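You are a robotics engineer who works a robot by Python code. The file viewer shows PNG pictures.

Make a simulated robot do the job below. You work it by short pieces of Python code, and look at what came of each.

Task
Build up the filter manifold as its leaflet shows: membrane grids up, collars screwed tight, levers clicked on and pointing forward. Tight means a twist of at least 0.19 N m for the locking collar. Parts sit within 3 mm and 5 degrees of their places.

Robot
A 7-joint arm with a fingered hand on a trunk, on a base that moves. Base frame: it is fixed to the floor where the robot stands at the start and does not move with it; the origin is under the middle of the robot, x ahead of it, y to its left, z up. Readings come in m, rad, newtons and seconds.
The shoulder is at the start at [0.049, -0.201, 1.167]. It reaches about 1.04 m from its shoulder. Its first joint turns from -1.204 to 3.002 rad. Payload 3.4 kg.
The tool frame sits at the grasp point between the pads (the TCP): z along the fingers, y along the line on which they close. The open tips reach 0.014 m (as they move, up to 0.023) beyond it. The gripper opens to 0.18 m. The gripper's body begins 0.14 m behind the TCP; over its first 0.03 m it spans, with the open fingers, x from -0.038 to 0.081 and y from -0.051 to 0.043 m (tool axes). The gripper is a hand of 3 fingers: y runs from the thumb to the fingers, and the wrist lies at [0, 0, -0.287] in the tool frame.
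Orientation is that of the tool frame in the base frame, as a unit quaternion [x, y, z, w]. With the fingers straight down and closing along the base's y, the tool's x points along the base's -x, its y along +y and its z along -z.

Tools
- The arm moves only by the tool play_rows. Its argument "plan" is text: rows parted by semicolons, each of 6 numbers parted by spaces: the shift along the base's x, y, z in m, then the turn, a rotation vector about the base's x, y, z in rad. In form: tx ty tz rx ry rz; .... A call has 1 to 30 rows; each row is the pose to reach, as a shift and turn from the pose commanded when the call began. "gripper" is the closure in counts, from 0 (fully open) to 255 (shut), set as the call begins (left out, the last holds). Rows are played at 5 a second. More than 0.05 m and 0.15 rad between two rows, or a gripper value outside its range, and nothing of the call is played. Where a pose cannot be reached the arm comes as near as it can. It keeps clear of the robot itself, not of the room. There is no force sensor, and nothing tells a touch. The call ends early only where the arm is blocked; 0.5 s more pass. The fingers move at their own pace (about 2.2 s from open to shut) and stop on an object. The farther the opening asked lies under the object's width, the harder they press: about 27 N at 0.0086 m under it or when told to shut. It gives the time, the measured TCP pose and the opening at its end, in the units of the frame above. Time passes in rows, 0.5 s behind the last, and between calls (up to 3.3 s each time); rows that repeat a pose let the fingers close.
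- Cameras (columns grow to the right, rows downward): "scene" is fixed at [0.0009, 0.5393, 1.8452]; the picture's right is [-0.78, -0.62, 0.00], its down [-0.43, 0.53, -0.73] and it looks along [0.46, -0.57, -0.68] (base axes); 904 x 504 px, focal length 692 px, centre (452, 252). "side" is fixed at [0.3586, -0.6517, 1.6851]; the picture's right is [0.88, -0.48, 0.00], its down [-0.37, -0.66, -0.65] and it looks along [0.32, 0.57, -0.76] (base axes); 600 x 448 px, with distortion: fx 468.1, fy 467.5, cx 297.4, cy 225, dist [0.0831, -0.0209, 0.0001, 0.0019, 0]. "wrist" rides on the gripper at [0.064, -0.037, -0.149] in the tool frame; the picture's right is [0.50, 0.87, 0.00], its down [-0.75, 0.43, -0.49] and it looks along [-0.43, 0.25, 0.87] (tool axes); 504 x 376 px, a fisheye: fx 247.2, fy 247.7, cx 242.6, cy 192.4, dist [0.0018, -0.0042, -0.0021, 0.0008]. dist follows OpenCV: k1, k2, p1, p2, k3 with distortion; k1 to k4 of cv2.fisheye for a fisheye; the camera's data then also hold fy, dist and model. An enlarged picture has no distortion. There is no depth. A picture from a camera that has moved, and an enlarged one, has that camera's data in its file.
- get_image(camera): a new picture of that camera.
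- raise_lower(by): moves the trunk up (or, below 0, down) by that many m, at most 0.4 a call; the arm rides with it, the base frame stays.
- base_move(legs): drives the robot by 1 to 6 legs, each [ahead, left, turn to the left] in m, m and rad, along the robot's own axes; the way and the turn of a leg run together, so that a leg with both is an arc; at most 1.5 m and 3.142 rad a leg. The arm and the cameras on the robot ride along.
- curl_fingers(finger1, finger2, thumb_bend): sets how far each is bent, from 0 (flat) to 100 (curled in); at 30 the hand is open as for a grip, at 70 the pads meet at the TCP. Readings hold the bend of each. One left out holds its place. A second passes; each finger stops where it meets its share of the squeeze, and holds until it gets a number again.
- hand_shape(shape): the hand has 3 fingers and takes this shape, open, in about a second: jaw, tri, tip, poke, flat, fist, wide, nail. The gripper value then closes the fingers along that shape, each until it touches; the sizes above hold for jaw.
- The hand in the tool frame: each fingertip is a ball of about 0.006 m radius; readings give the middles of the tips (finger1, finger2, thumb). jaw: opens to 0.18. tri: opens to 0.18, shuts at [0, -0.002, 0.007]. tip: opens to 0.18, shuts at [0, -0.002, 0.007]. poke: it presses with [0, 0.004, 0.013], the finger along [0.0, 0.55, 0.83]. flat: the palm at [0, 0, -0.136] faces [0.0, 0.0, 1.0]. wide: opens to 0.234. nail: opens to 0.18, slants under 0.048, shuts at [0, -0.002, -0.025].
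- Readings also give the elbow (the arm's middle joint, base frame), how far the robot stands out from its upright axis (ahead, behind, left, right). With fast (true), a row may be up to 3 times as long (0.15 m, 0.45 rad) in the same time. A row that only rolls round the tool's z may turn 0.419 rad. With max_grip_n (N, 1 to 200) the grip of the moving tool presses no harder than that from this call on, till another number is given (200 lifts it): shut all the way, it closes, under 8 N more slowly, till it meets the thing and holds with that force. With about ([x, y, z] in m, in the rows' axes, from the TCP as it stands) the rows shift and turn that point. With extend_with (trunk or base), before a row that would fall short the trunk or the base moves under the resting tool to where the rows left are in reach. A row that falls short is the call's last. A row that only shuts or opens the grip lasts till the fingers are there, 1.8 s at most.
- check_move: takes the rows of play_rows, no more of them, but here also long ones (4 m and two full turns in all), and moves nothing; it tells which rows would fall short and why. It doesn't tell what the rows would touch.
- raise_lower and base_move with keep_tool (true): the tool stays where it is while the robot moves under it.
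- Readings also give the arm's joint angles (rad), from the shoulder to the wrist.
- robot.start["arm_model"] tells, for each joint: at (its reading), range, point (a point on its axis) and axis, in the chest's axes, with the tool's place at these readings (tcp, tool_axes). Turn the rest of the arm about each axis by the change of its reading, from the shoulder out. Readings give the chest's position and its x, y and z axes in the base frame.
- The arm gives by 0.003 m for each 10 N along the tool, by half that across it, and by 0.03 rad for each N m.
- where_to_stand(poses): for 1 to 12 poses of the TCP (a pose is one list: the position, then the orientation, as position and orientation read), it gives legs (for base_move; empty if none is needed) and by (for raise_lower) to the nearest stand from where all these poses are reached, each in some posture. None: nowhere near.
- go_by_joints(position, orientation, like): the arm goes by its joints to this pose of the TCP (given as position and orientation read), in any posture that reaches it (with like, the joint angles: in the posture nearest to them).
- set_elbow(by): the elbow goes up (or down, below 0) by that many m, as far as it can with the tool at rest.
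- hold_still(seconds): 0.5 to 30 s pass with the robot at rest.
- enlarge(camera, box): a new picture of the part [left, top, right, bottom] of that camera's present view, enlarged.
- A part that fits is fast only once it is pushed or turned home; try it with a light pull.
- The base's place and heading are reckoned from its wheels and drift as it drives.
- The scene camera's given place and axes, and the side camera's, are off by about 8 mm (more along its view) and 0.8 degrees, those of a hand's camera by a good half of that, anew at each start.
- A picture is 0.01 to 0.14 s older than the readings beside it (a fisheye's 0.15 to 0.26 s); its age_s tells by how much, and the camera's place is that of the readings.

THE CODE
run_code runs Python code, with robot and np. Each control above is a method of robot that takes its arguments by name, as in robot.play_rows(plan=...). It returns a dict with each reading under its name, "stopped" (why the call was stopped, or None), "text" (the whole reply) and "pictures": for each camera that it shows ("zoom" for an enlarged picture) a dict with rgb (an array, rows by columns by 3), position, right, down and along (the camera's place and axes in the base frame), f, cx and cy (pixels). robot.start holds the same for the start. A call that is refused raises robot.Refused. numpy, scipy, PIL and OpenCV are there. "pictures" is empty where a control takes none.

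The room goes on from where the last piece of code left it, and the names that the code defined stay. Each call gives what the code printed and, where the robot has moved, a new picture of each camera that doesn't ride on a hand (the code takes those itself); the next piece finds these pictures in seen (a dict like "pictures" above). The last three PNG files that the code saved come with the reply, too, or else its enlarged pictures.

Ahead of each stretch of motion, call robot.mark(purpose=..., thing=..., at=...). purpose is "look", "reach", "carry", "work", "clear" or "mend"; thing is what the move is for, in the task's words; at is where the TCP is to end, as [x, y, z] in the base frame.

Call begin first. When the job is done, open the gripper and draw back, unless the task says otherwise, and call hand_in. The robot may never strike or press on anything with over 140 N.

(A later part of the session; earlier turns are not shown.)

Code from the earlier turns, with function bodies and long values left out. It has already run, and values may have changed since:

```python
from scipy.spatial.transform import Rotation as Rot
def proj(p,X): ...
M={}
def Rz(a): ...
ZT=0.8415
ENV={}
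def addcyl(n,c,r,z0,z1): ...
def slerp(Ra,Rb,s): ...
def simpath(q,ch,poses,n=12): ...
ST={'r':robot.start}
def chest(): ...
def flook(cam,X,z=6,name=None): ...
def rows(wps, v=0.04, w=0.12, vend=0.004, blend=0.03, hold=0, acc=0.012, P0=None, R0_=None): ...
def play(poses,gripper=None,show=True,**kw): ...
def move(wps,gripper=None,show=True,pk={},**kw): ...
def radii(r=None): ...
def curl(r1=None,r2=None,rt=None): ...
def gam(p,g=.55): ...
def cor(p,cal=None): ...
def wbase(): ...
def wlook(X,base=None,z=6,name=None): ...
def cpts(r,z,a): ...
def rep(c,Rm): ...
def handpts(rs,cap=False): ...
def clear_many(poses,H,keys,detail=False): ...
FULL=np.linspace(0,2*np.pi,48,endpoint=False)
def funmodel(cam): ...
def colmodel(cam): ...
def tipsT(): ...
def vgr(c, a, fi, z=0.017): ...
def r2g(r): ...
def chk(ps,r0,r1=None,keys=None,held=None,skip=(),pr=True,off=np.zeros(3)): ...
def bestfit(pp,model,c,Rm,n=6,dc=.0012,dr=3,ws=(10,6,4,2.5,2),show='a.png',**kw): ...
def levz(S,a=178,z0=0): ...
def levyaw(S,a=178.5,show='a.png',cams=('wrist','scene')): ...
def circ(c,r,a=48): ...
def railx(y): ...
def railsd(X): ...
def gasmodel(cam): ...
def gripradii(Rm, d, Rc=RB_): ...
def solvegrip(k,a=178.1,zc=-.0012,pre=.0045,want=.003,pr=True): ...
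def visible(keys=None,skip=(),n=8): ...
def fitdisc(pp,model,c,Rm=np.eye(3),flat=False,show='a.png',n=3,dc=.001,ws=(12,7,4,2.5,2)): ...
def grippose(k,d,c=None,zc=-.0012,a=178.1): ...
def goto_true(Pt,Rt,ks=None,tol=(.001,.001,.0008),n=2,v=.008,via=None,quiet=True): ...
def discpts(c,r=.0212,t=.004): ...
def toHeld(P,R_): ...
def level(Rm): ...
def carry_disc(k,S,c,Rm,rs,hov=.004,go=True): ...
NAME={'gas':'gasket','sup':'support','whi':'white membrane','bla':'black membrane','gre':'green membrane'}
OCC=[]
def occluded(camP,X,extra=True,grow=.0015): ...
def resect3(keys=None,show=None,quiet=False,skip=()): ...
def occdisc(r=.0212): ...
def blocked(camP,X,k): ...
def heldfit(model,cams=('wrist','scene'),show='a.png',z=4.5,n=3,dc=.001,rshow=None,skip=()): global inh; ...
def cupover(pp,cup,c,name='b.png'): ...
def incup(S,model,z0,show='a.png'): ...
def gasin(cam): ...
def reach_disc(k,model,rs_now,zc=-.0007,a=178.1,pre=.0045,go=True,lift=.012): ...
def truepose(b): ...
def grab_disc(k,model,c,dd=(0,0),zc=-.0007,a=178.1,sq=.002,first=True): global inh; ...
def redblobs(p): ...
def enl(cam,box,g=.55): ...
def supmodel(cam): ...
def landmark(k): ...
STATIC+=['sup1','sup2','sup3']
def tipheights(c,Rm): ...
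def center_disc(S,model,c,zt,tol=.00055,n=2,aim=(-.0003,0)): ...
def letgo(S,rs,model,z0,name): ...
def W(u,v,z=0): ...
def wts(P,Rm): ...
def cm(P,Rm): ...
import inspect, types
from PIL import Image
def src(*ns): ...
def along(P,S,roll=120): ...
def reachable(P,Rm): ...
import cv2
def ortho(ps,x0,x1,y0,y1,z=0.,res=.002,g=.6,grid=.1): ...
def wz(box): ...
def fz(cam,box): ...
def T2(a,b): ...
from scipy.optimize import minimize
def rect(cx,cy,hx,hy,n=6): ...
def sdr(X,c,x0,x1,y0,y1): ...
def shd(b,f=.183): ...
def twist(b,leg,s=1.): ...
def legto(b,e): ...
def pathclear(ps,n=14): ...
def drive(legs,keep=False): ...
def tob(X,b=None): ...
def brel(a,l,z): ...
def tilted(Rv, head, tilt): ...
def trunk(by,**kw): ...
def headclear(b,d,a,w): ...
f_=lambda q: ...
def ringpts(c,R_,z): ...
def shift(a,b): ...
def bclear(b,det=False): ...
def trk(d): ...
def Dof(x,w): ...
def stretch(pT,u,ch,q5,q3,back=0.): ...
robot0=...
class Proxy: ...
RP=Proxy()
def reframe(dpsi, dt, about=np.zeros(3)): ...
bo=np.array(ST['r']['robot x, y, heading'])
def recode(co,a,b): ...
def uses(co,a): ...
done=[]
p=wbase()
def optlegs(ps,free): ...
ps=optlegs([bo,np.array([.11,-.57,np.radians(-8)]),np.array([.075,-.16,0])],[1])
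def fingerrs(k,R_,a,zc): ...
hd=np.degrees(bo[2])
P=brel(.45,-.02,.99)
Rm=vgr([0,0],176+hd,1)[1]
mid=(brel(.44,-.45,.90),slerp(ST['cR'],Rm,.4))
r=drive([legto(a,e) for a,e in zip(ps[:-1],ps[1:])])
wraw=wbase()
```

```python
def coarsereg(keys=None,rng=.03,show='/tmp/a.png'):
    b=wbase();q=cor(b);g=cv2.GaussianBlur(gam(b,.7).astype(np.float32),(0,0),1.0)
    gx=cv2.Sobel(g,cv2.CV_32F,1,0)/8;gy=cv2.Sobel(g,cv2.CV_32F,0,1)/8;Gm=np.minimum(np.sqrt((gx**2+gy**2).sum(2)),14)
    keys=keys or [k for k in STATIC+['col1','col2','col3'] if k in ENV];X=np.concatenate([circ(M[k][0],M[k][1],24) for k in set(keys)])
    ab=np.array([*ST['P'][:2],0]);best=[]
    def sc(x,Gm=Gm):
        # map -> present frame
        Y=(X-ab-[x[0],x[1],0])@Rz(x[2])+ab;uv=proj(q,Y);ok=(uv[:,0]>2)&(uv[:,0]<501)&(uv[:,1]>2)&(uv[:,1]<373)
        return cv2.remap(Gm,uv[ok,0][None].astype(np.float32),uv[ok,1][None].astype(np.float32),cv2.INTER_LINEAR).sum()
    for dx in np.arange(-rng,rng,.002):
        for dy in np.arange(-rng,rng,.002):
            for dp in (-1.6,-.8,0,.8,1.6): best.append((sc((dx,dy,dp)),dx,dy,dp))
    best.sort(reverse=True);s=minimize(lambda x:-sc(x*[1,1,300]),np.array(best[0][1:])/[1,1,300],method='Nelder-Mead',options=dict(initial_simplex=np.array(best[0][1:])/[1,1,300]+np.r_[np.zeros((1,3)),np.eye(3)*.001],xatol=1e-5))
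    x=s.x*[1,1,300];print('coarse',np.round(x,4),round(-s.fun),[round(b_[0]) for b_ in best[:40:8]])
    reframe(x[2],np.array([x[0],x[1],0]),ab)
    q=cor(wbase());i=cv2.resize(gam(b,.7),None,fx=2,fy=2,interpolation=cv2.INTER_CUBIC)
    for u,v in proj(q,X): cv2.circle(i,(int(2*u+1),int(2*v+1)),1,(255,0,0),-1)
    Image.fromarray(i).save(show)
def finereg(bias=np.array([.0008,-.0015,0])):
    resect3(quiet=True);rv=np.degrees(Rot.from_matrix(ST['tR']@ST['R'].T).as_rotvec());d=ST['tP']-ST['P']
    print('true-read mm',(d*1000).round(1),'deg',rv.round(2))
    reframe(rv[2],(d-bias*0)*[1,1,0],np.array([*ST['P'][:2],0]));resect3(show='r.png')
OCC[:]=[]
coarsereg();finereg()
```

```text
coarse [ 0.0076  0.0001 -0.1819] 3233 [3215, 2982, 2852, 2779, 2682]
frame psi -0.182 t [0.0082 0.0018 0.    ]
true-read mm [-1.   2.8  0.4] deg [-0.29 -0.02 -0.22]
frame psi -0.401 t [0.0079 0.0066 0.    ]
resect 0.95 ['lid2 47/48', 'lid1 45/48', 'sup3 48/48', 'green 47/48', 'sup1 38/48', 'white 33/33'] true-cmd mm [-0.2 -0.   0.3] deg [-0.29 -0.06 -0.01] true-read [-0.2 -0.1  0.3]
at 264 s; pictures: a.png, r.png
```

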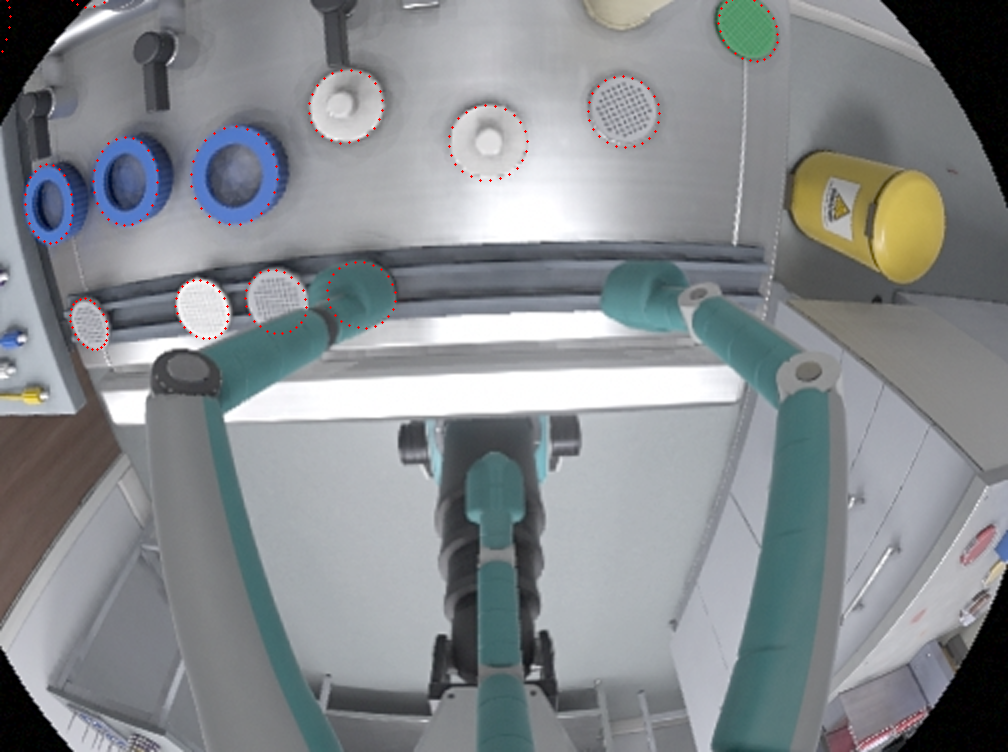

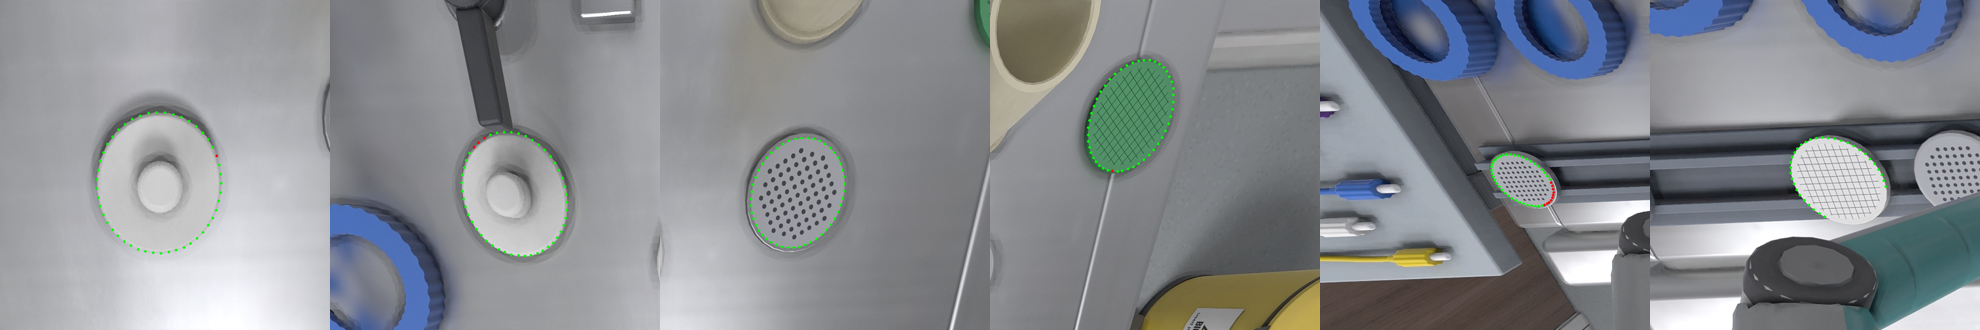

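```python
NAME.update(col='collar',fun='funnel',lid='lid')
c=M['col3'][0];Pg,Rg=vgr(c,176,1,z=.0100+.0068)
for a in (170,176,182,190): print(a,[clear_many([vgr(M['fun1'][0],a,1,z=z)],handpts(np.ones(3)*.041),[n for n in ENV if n not in('fun1','table')],True)[0] for z in (.017,.04,.08)])
H=Pg+[0,0,.022]
w=[(H+[-.012,-.03,.05],Rg),(H,Rg)]
ps_=rows(w,v=.04,blend=.04);m=chk(ps_,.047,.0415)
RP.mark(purpose='mend',thing='collar, to rake the gasket',at=Pg)
if m[0]>4:
    play(ps_,gripper=r2g(.0355));print(radii());resect3(quiet=False)
    pp=[wlook(c,z=3.5),flook('scene',c)];o=fitdisc(pp,colmodel,c,flat=True,show='b.png');print(((o[0]-c)*1000).round(1))
```

```text
170 [(5.6, 'sup3', 'f1c'), (24.5, 'sup3', 'f1c'), (44.7, 'shelf', 'f2a')]
176 [(4.6, 'sup3', 'f1c'), (24.1, 'sup3', 'f1c'), (45.8, 'leaflet', 'cam')]
182 [(4.5, 'sup3', 'f1c'), (24.0, 'sup3', 'f1c'), (45.9, 'leaflet', 'cam')]
190 [(5.7, 'sup3', 'f1c'), (24.5, 'sup3', 'f1c'), (41.2, 'shelf', 'f0a')]
105 levR f2c | 91 levR f2c | 76 levR f2c | 56 levR f0c | 36 levM f2c | 21 levM f2c | 19 levR f0b | 14 col3 f2c | 12 col3 f0c
t 266.6 stop None P [ 0.6038 -0.03    0.8892] open 0.0706 bend [54.0, 55.0, 54.0] q [1.72, 0.13, -1.55, 1.38, -1.55, 1.6, 0.27] | err mm [-0.4  3.6  0.5] deg [-0.07 -0.22 -0.12]
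(array([0.0421, 0.0419, 0.042 ]), array([0.0071, 0.0068, 0.0077]))
resect 0.93 ['white 47/48', 'black 43/48', 'sup3 48/48', 'lid1 27/30', 'lid2 27/32', 'sup2 27/30'] true-cmd mm [ 0.6 -1.7  2.7] deg [-0.28  0.09 -0.13] true-read [ 1.  -5.3  2.2]
c [ 0.6041 -0.0336  0.8687] yaw 0.0 tilt(axis xy deg) [ 0. -0.] (188, 0.94)
[-0.1  0.   0. ]
at 267 s; pictures: scene, side, b.png
```

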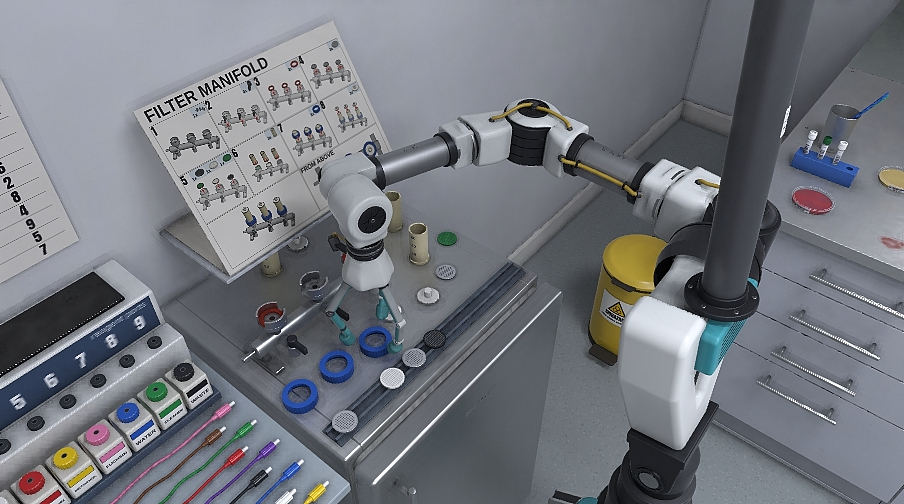

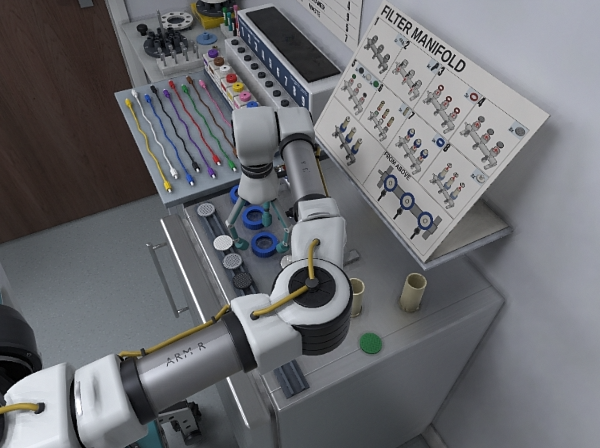

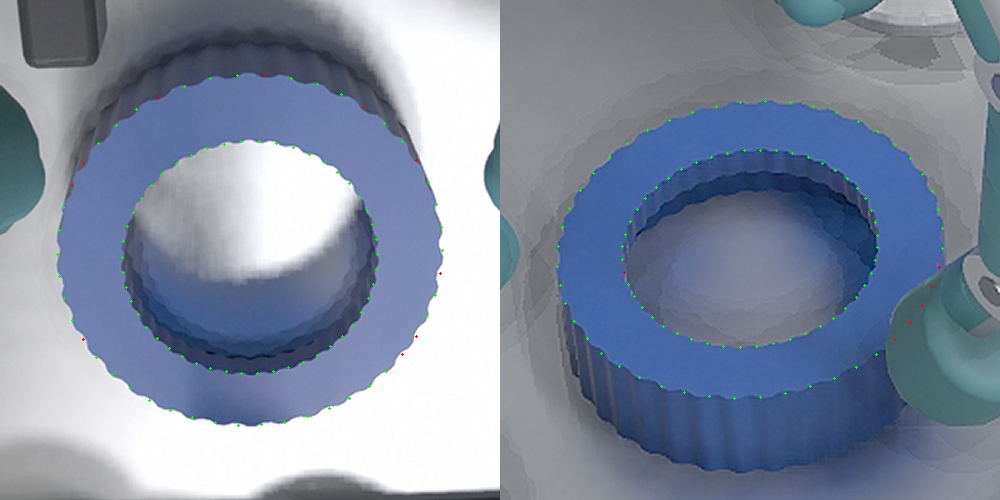

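```python
off=ST['tP']-ST['cP']
move([(Pg-off+[0,0,.006],Rg),(Pg-off,Rg)],v=.009,acc=.006,vend=.003,blend=.003,hold=1)
resect3(quiet=True);e=ST['tP']-Pg;print('true-target',(e*1000).round(1))
assert abs(e[2])<.003 and np.hypot(*e[:2])<.003
curl(.0322,.0322,.0322)
inh=(ST['tR'].T@(c-ST['tP']),ST['tR'].T)
out=heldfit(colmodel,z=3.5);print(tipsT()-out[0],radii())
```

```text
t 268.0 stop None P [ 0.6039 -0.0285  0.8643] open 0.0706 bend [54.0, 55.0, 54.0] q [1.68, 0.13, -1.57, 1.39, -1.58, 1.57, 0.28] | err mm [0.3 3.4 0.4] deg [ 0.04 -0.25 -0.12]
true-target [ 0.2  1.6 -2.7]
t 268.9 stop None P [ 0.6049 -0.0275  0.8654] open 0.0445 bend [57.0, 57.0, 58.0] q [1.68, 0.13, -1.57, 1.38, -1.57, 1.57, 0.27] | err mm [1.3 4.4 1.5] deg [-0.07 -0.22 -0.12]
{'finger1': 58.6, 'finger2': 58.6, 'thumb_bend': 58.6} (array([0.0358, 0.0337, 0.0334]), array([0.0087, 0.008 , 0.0065]))
resect 0.93 ['white 47/48', 'black 42/48', 'lid1 28/30', 'sup3 48/48', 'sup2 33/35', 'lid2 30/37'] true-cmd mm [0.7 0.2 0.9] deg [-0.2   0.01 -0.09] true-read [-0.6 -4.3 -0.6]
c [ 0.6036 -0.0318  0.8691] yaw -0.0 tilt(axis xy deg) [-0.6 -1.3] (186, 0.69)
in hand [-0.0006  0.0004 -0.0043]
[[ 0.0165 -0.0321 -0.0129]
 [-0.0329  0.0022 -0.0123]
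 [ 0.0198  0.0274 -0.0109]] (array([0.0358, 0.0337, 0.0334]), array([0.0087, 0.008 , 0.0065]))
at 269 s; pictures: scene, side, a.png
```

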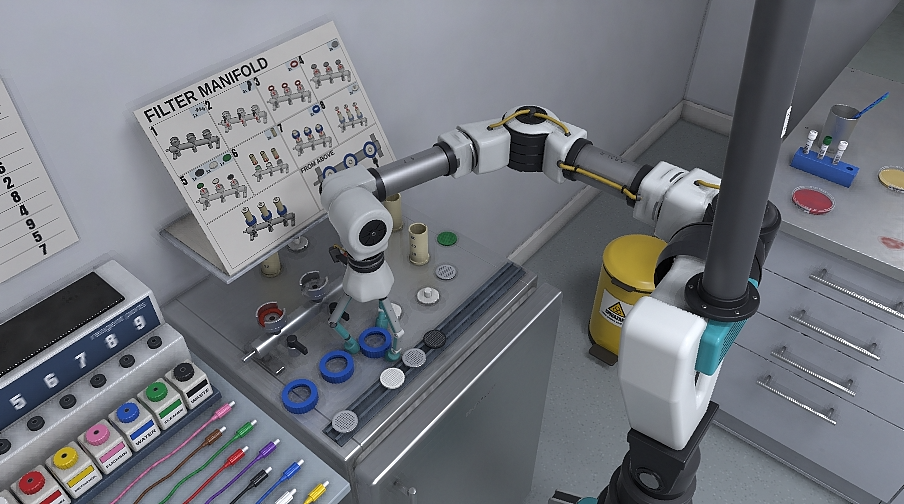

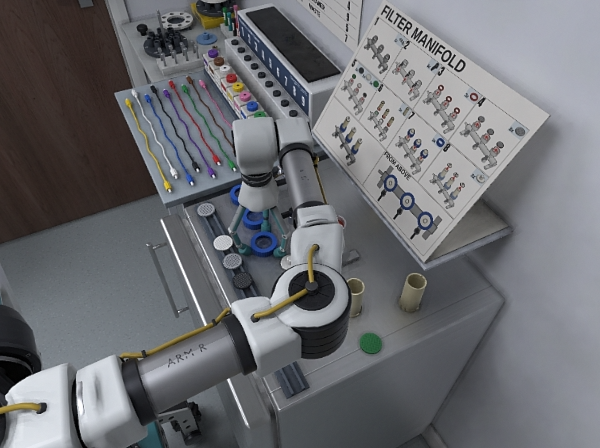

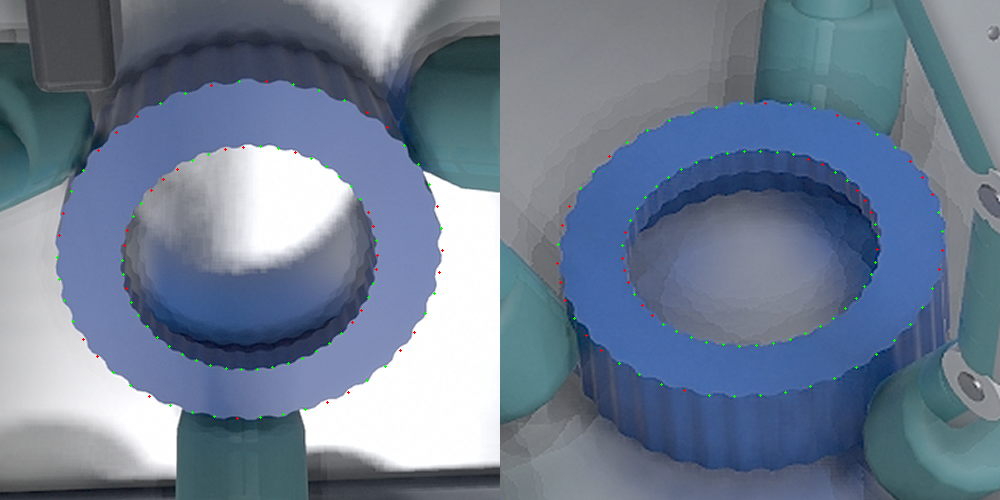

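```python
def colheld(R_=.030,h=.0188):
    c,Rm=inh;P=np.concatenate([circ(np.zeros(3),R_-.004,16)+[0,0,-z] for z in (.004,h-.004)]);return P@Rm.T+c,np.ones(len(P))*.004
def occcol():
    c,Rm=inh;P=np.concatenate([circ(np.zeros(3),.025,20)+[0,0,-z] for z in (.005,.014)])@Rm.T+c;OCC[:]=[P,np.ones(len(P))*.007]
occcol();ENV.pop('col3',None)
f1=M['fun1'][0];off=np.array([.0007,-.001,.001]);P0=ST['cP']
Pt=np.array([f1[0],f1[1],f1[2]+.0188+.005])-ST['tR']@inh[0]-off
w=[(P0+[-.001,0,.05],Rg),(np.array([.62,-.10,Pt[2]+.012]),Rg),(Pt+[-.008,.025,.012],Rg),(Pt,Rg)]
ps_=rows(w,v=.035,blend=.03,acc=.008);m=chk(ps_,.034,held=colheld(),skip=('table',))
RP.mark(purpose='mend',thing='collar onto the funnel, to rake the gasket',at=Pt+[0,0,-.085])
if m[0]>2:
    play(ps_);print(radii());out=heldfit(colmodel,z=3.5,cams=('wrist','scene'),skip=('fun1',));print(tipsT()-out[0]);print('off funnel',((out[0]-f1)*1000).round(1))
```

```text
14 col2 f2c | 21 col2 f2c | 20 levM held | 18 levM f2c | 25 levR f0c | 30 levR held | 33 levR held | 29 cupR f2c | 24 fun1 f0c | 16 fun1 held | 14 fun1 held | 9 fun1 held | 5 fun1 held | 5 fun1 held
t 272.4 stop None P [ 0.6906 -0.2581  0.9497] open 0.0464 bend [56.0, 58.0, 59.0] q [1.78, 0.56, -1.49, 1.39, -1.52, 1.72, -0.15] | err mm [ 1.3  2.9 -1.3] deg [-0.22  0.07 -0.23]
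(array([0.0365, 0.0324, 0.0349]), array([0.0088, 0.0099, 0.0092]))
resect 0.79 ['cupR 60/68', 'lid2 44/48', 'fun2 18/20', 'black 33/37', 'sup1 20/48'] true-cmd mm [ 0.1 -0.4 -0.7] deg [-0.39  0.23 -0.16] true-read [-1.2 -3.3  0.5]
c [ 0.6904 -0.2626  0.9528] yaw -0.1 tilt(axis xy deg) [-0.4 -0.9] (188, 0.87)
in hand [ 0.0015  0.0005 -0.0026]
[[ 0.0156 -0.0314 -0.0112]
 [-0.0333  0.0036 -0.0124]
 [ 0.0192  0.0296 -0.0121]]
off funnel [ 1.1 -0.6 20.4]
at 272 s; pictures: scene, side, a.png
```

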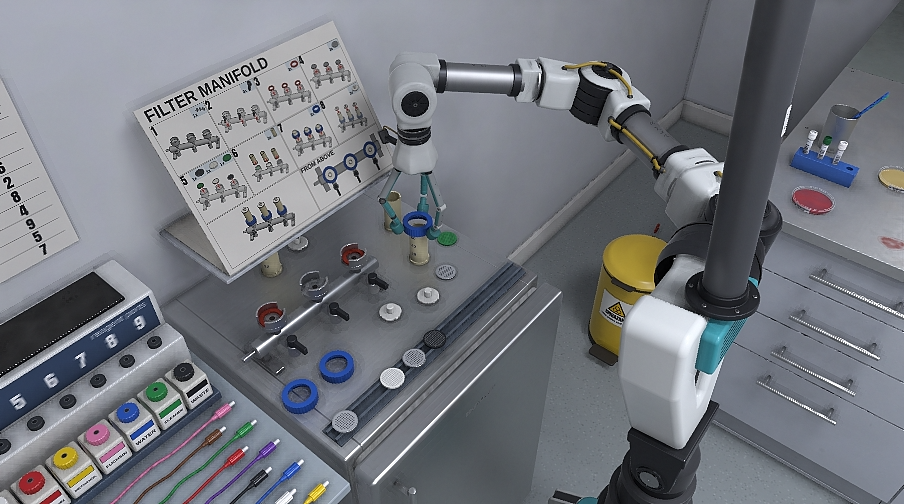

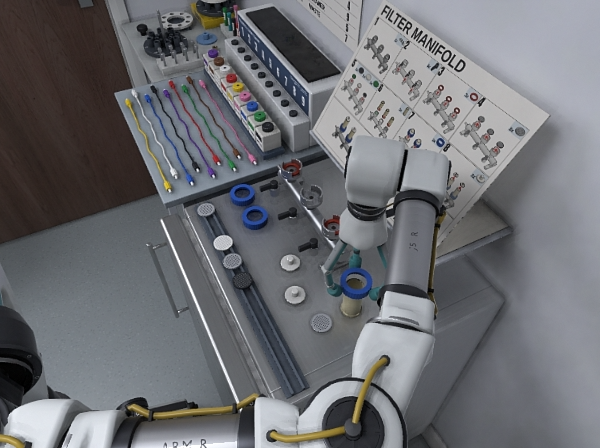

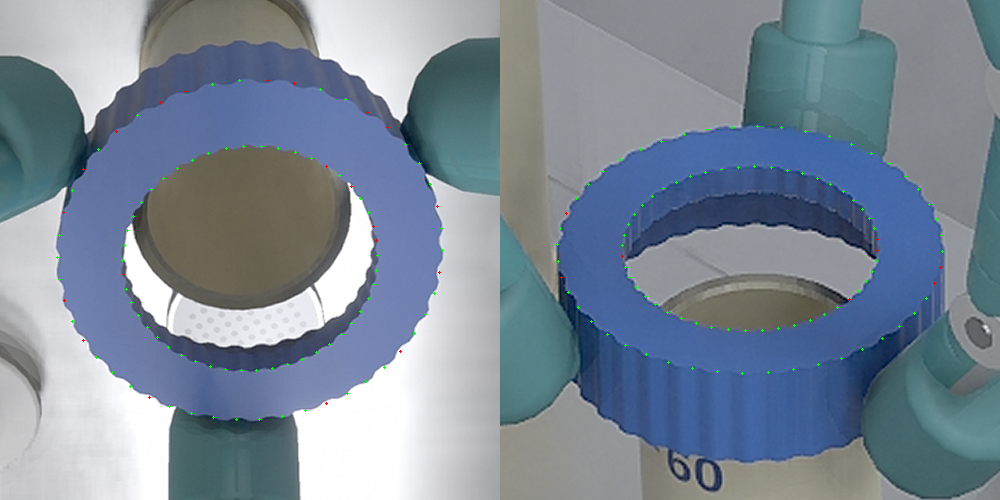

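```python
def relfit(mA,cA,mB,cB,show='b.png',cams=('wrist','scene','side'),z=4):
    pp=[wlook(cA,z=z) if c=='wrist' else flook(c,cA) for c in cams]
    a=bestfit(pp,mA,np.array(cA),np.eye(3),n=2,dc=.0006,dr=1e-4,ws=(8,5,3,2),rotprior=np.array([.3,.3,1e-4]),show='a.png')
    b=bestfit(pp,mB,np.array(cB),np.eye(3),n=2,dc=.0004,dr=1e-4,ws=(6,4,2.5,2),rotprior=np.array([1e-4]*3),posprior=.002,show=show)
    print(rep(*a[:2]),a[2]);print(rep(*b[:2]),b[2]);return a,b
d=f1+[0,0,.008]-out[0]
move([(ST['cP']+d*[1,1,.3],Rg),(ST['cP']+d,Rg)],v=.005,acc=.004,vend=.002,blend=.002,hold=1)
resect3(quiet=False,skip=('fun1',));cc=ST['tP']+ST['tR']@inh[0]
def funin(cam):
    a=FULL[np.cos(FULL-np.arctan2(cam[1],cam[0]))<-.35];return [cpts(.019,0,a)]
a,b=relfit(colmodel,cc,funin,f1);print(((a[0]-b[0])*1000).round(1),((a[0]-f1)*1000).round(1))
```

```text
t 273.8 stop None P [ 0.6887 -0.2574  0.938 ] open 0.0464 bend [56.0, 58.0, 59.0] q [1.78, 0.57, -1.52, 1.4, -1.52, 1.69, -0.14] | err mm [ 0.4  3.  -0.6] deg [-0.14 -0.08 -0.12]
resect 0.79 ['cupR 61/68', 'lid2 44/48', 'fun2 18/21', 'sup1 15/48', 'black 27/29', 'white 23/23'] true-cmd mm [ 0.6 -0.7 -1.2] deg [-0.38  0.2  -0.13] true-read [ 0.2 -3.6 -0.6]
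c [ 0.6899 -0.2622  0.9399] yaw -0.0 tilt(axis xy deg) [-0.3 -0.7] (276, 0.84)
c [ 0.6893 -0.2619  0.9325] yaw 0.0 tilt(axis xy deg) [0. 0.] (48, 0.83)
[ 0.6 -0.3  7.4] [ 0.6 -0.2  7.4]
at 274 s; pictures: scene, side, a.png, b.png
```

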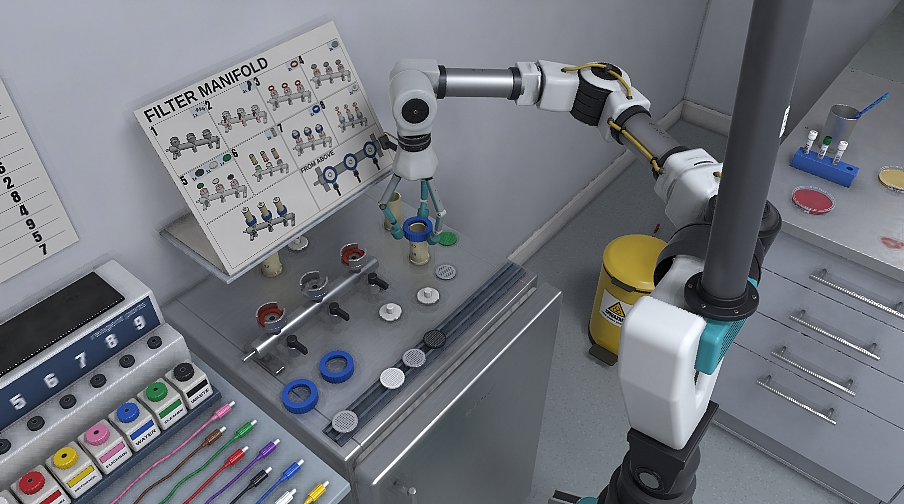

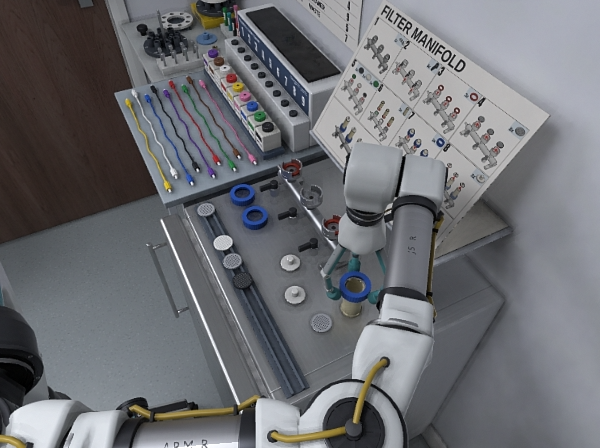

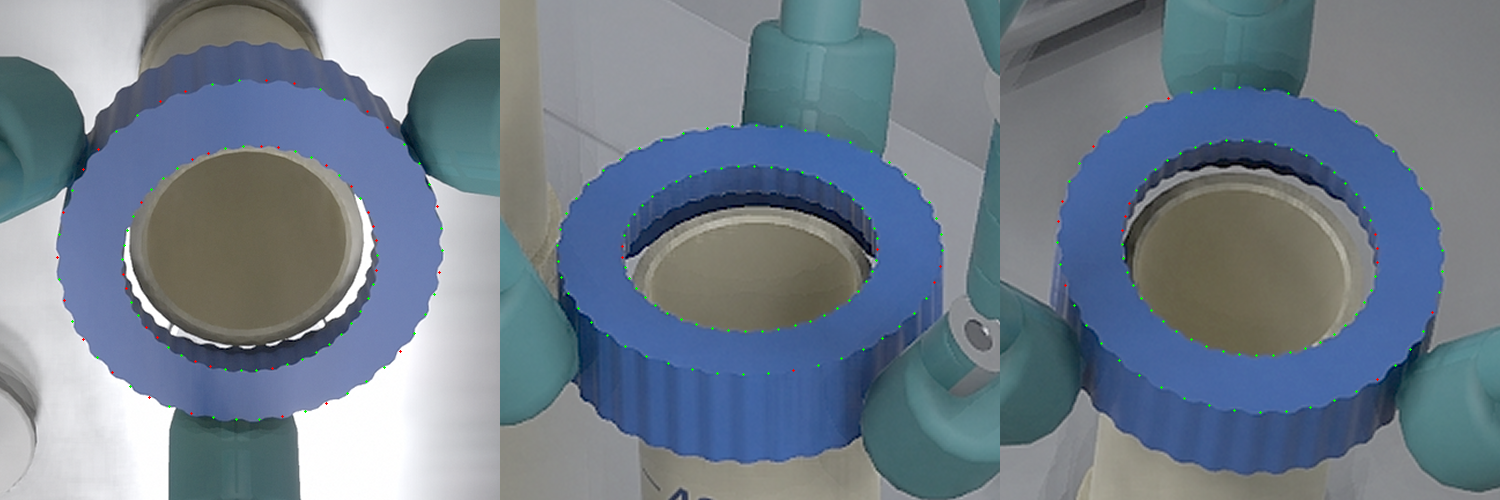

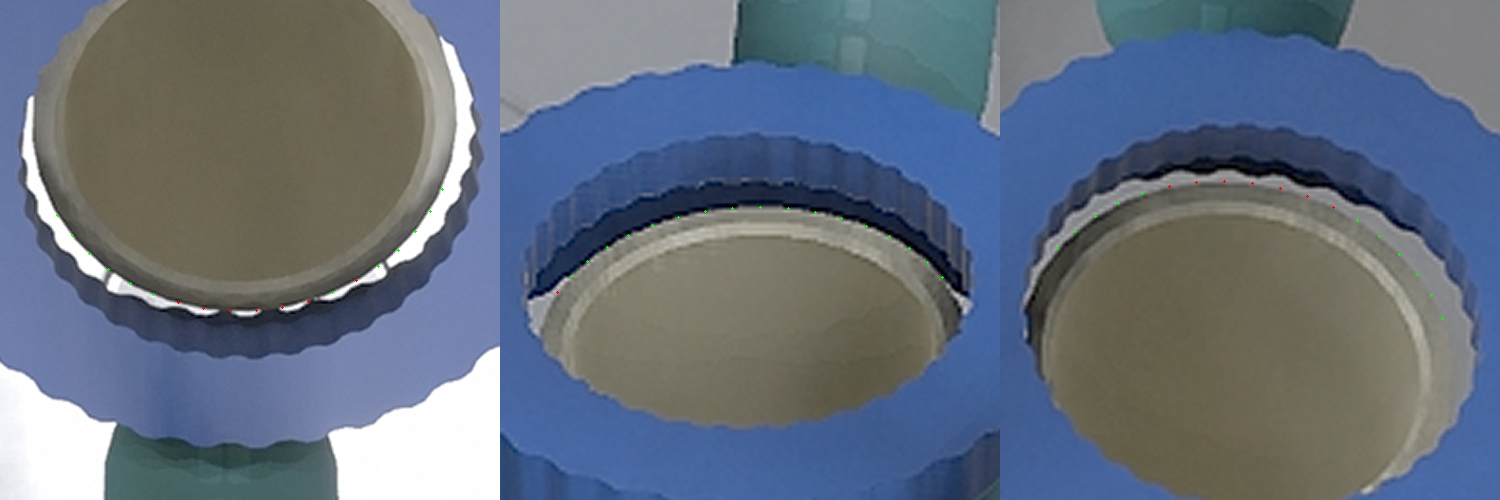

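```python
P0=ST['cP'].copy();d=np.array([-.0006,.0003,-.013])
move([(P0+d*[1,1,.15],Rg),(P0+d,Rg)],v=.005,acc=.003,vend=.004,blend=.001)
i0=inh[0].copy();out=heldfit(colmodel,z=3.5,cams=('wrist','scene','side'),skip=('fun1',));print(((out[0]-f1)*1000).round(1),(inh[0]-i0)*1000)
ok=abs(out[0][2]-f1[2]+.0055)<.002 and np.degrees(np.arccos(out[1][2,2]))<3
if ok:
    d=np.array([*(f1-out[0])[:2],ZT+.0188+.002-out[0][2]])
    move([(ST['cP']+d,Rg)],v=.014,acc=.006,vend=.003)
    out=heldfit(colmodel,z=3.5,cams=('wrist','scene','side'),skip=('fun1',));print(((out[0]-f1)*1000).round(1),out[0][2]-ZT)
```

```text
t 274.9 stop None P [ 0.6886 -0.2584  0.9268] open 0.0464 bend [56.0, 58.0, 59.0] q [1.76, 0.57, -1.52, 1.41, -1.53, 1.67, -0.14] | err mm [0.9 1.7 1.2] deg [-0.25 -0.04 -0.12]
resect 0.78 ['cupR 64/68', 'lid2 42/48', 'fun2 20/24', 'sup1 11/48', 'black 23/26', 'green 17/18', 'white 23/23'] true-cmd mm [ 0.4 -1.2  1.4] deg [-0.36  0.22 -0.11] true-read [-0.5 -2.9  0.2]
c [ 0.6891 -0.2625  0.9277] yaw -0.0 tilt(axis xy deg) [-0.2 -0.5] (233, 0.78)
in hand [ 0.0015  0.0005 -0.0007]
[-0.3 -0.5 -4.8] [-0.0086 -0.0181  1.8693]
t 277.0 stop None P [ 0.6891 -0.2566  0.868 ] open 0.0464 bend [56.0, 58.0, 59.0] q [1.68, 0.57, -1.55, 1.42, -1.58, 1.59, -0.13] | err mm [ 1.1  3.  -0.6] deg [-0.14 -0.08 -0.12]
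resect 0.89 ['lid2 39/48', 'white 45/48', 'green 18/19'] true-cmd mm [ 0.  -0.1 -1. ] deg [-0.3   0.21 -0.12] true-read [-1.1 -3.1 -0.4]
c [ 0.6892 -0.261   0.8703] yaw -0.0 tilt(axis xy deg) [-0.6 -0.9] (206, 0.75)
in hand [ 0.0017  0.0005 -0.0027]
[ -0.2   1.  -62.2] 0.02042155321851291
at 277 s; pictures: scene, side, a.png
```

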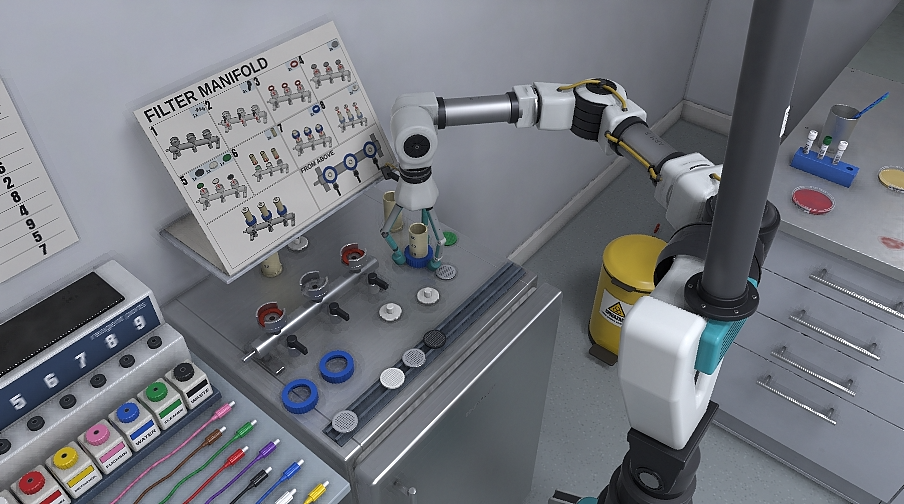

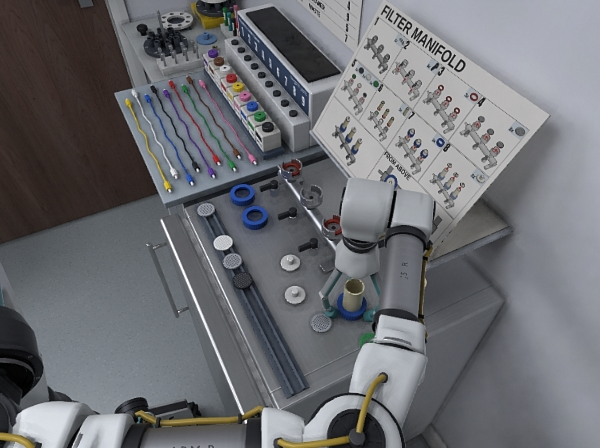

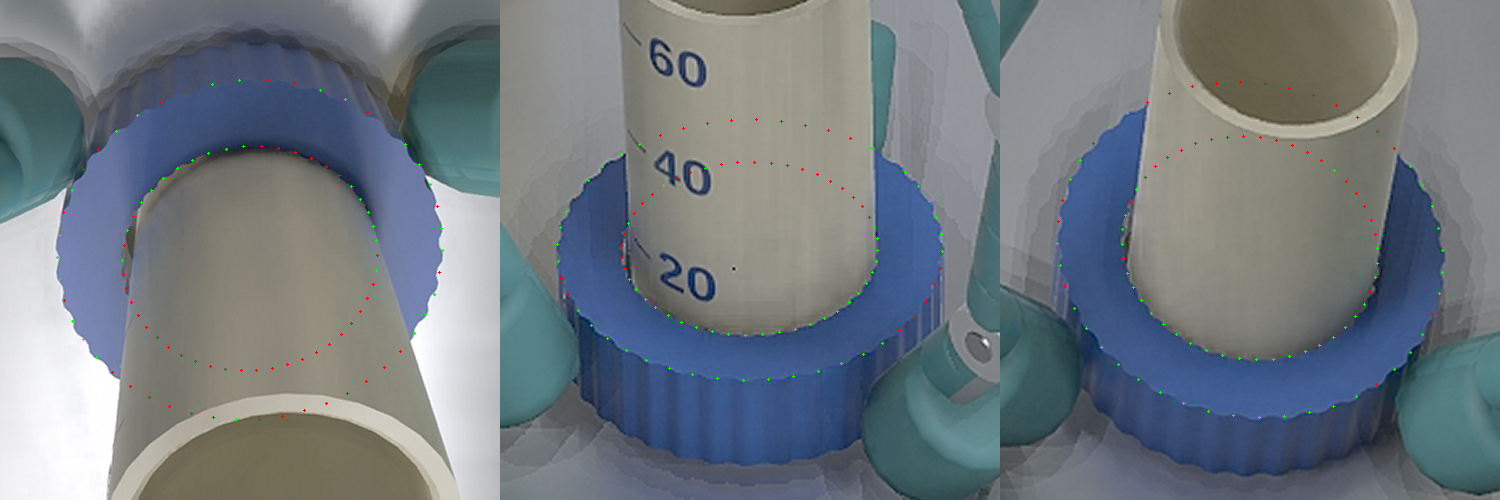

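```python
cc=out[0].copy();curl(.0395,.0395,.0395);OCC[:]=[]
Pg=np.array([f1[0],f1[1]+.0005,f1[2]-.0075+.0085]);off=np.array([.0003,-.0006,0])
RP.mark(purpose='mend',thing='funnel with collar, to rake the gasket',at=Pg)
P0=ST['cP'].copy()
move([(P0+[0,0,.02],Rg)],v=.012,acc=.01,vend=.012,show=False)
move([(Pg-off,Rg)],v=.014,acc=.014,vend=.003,gripper=r2g(.024),hold=1);print(radii())
resect3(skip=('fun1',));pp=[wlook(f1,z=4),flook('scene',f1),flook('side',f1)];o=fitdisc(pp,funmodel,f1,flat=True,show='b.png');print(((o[0]-f1)*1000).round(1),'hand-funnel',((ST['tP']-o[0])*1000).round(1))
```

```text
t 278.0 stop None P [ 0.6892 -0.2566  0.8682] open 0.0545 bend [55.0, 55.0, 55.0] q [1.68, 0.57, -1.55, 1.42, -1.58, 1.59, -0.13] | err mm [ 1.2  3.  -0.4] deg [-0.14 -0.08 -0.12]
{'finger1': 55.3, 'finger2': 55.3, 'thumb_bend': 55.3} (array([0.0408, 0.0401, 0.0405]), array([0.0065, 0.0083, 0.0086]))
t 280.4 stop None P [ 0.6894 -0.2587  0.9333] open 0.0444 bend [60.0, 60.0, 60.0] q [1.76, 0.57, -1.51, 1.4, -1.53, 1.69, -0.14] | err mm [ 0.4  2.2 -0.2] deg [-0.14 -0.08 -0.12]
(array([0.029 , 0.0289, 0.0294]), array([0.0074, 0.0074, 0.0074]))
resect 0.71 ['cupR 59/68', 'lid2 40/48', 'fun2 17/21', 'sup1 1/48', 'white 28/34', 'green 19/20', 'black 19/20'] true-cmd mm [ 0.2 -0.9 -1.6] deg [-0.24  0.17 -0.09] true-read [-0.2 -3.1 -1.4]
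c [ 0.6893 -0.2602  0.9324] yaw 0.0 tilt(axis xy deg) [ 0. -0.] (141, 0.98)
[-0.   1.8 -0. ] hand-funnel [-0.1 -1.6 -0.6]
at 280 s; pictures: scene, side, b.png
```

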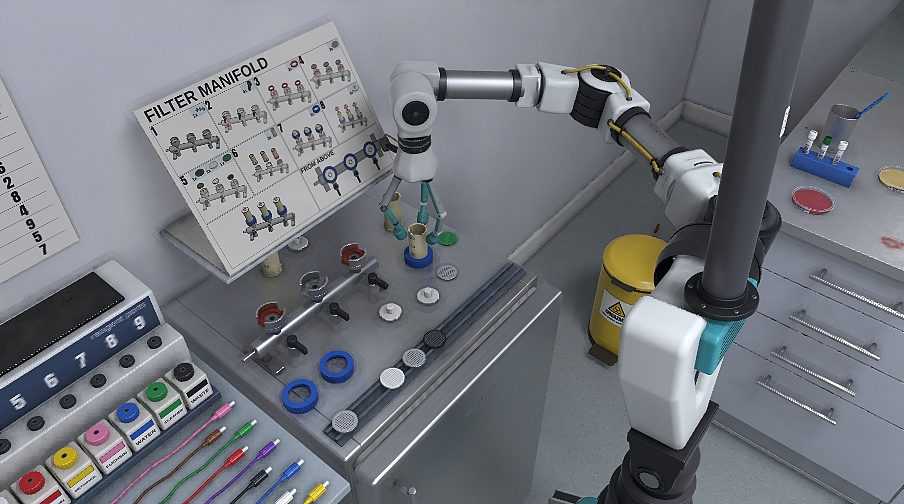

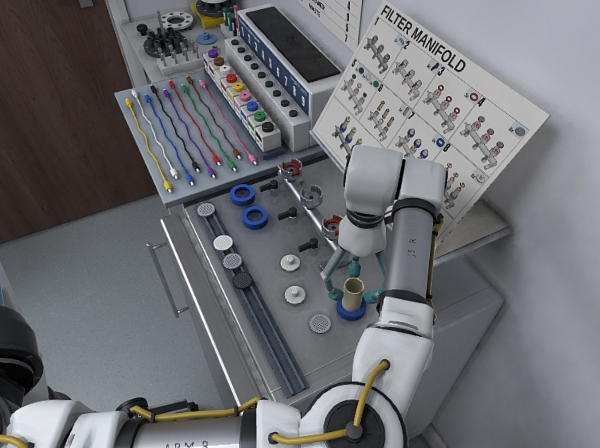

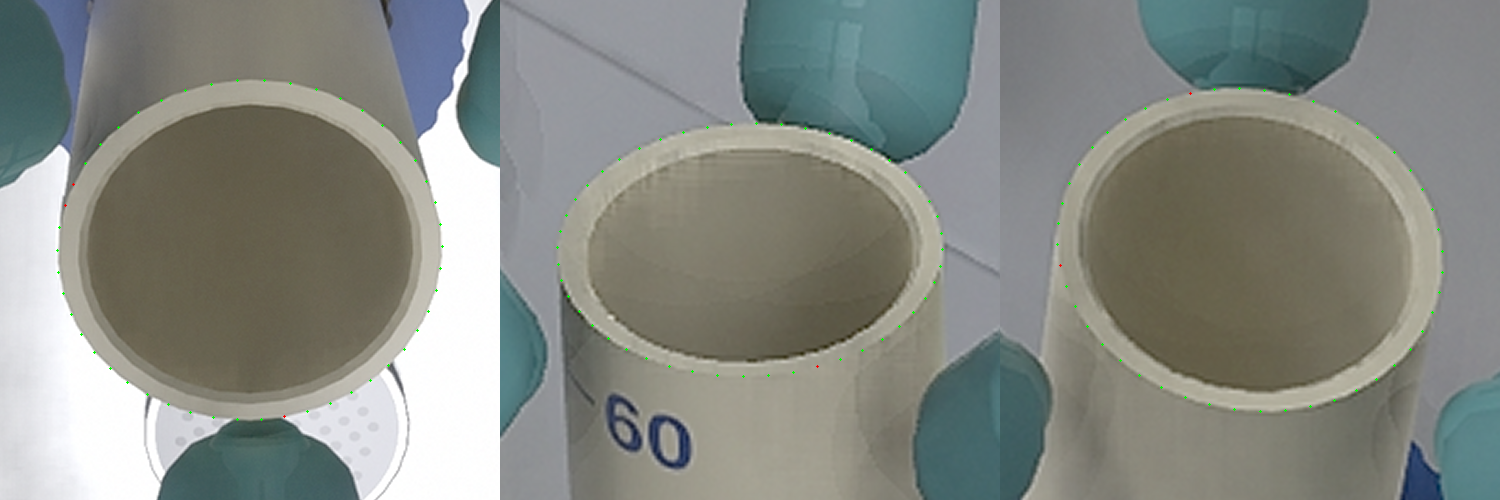

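```python
def remeasure(k,model,cams=('scene','side'),show='c.png'):
    X=M[k][0];pp=[wlook(X,z=4.5) if c=='wrist' else flook(c,X) for c in cams]
    o=bestfit(pp,model,np.array(X),np.eye(3),n=8,dc=.002,dr=1e-4,ws=(14,8,4,2.5,2),rotprior=np.array([1e-4]*3),show=show);print(k,'moved',((o[0]-X)*1000).round(1),o[2]);return o[0]
X=remeasure('sup3',supmodel);M['sup3']=(np.array([X[0],X[1],M['sup3'][0][2]]),M['sup3'][1]);addcyl('sup3',M['sup3'][0][:2],.0212,ZT,.8546)
f1=o[0].copy();STATIC.remove('fun1');ENV.pop('fun1')
move([(ST['cP']+[0,.0016,.002],Rg)],v=.003,acc=.003,show=False)
curl(.0205,.0205,.0205)
inh=(ST['tR'].T@(f1-ST['tP']-[0,.0016,.002]),ST['tR'].T)
move([(ST['cP']+[0,0,.03],Rg)],v=.012,acc=.004,vend=.004);print(radii())
def funrake(cam): return [cpts(.019,0,FULL),cpts(.0157,-.001,FULL)]
out=heldfit(funmodel,z=4,cams=('wrist','scene','side'));print(tipsT()-out[0]);LOG=[(ST['r']['t'],inh[0].copy())]
```

```text
sup3 moved [-4.1 -0.7 -1.5] (60, 0.68)
t 282.0 stop None P [ 0.6901 -0.2563  0.9358] open 0.0249 bend [62.0, 62.0, 63.0] q [1.77, 0.56, -1.51, 1.4, -1.52, 1.69, -0.14] | err mm [1.1 3.  0.3] deg [-0.14 -0.08 -0.12]
{'finger1': 63.8, 'finger2': 63.8, 'thumb_bend': 63.8} (array([0.0229, 0.024 , 0.0217]), array([0.0072, 0.0079, 0.007 ]))
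t 283.4 stop None P [ 0.6881 -0.256   0.9642] open 0.0246 bend [63.0, 62.0, 63.0] q [1.8, 0.56, -1.49, 1.38, -1.5, 1.74, -0.14] | err mm [-0.9  3.3 -1.3] deg [-0.14 -0.08 -0.12]
(array([0.0229, 0.0237, 0.0217]), array([0.0072, 0.008 , 0.007 ]))
resect 0.53 ['cupR 42/68', 'lid2 45/48', 'sup3 4/35', 'green 27/31', 'fun2 4/19', 'sup1 10/48', 'black 25/26', 'white 4/29'] true-cmd mm [ 0.4 -1.6 -4. ] deg [ 0.1   0.01 -0.19] true-read [ 1.3 -4.9 -2.7]
c [ 0.6886 -0.2612  0.9609] yaw -0.1 tilt(axis xy deg) [-1.8 -0. ] (121, 0.75)
in hand [-0.0006  0.0007  0.0006]
[[ 0.0101 -0.0206 -0.0066]
 [-0.0227  0.0028 -0.0074]
 [ 0.0131  0.0182 -0.0064]]
at 283 s; pictures: scene, side, c.png, a.png
```

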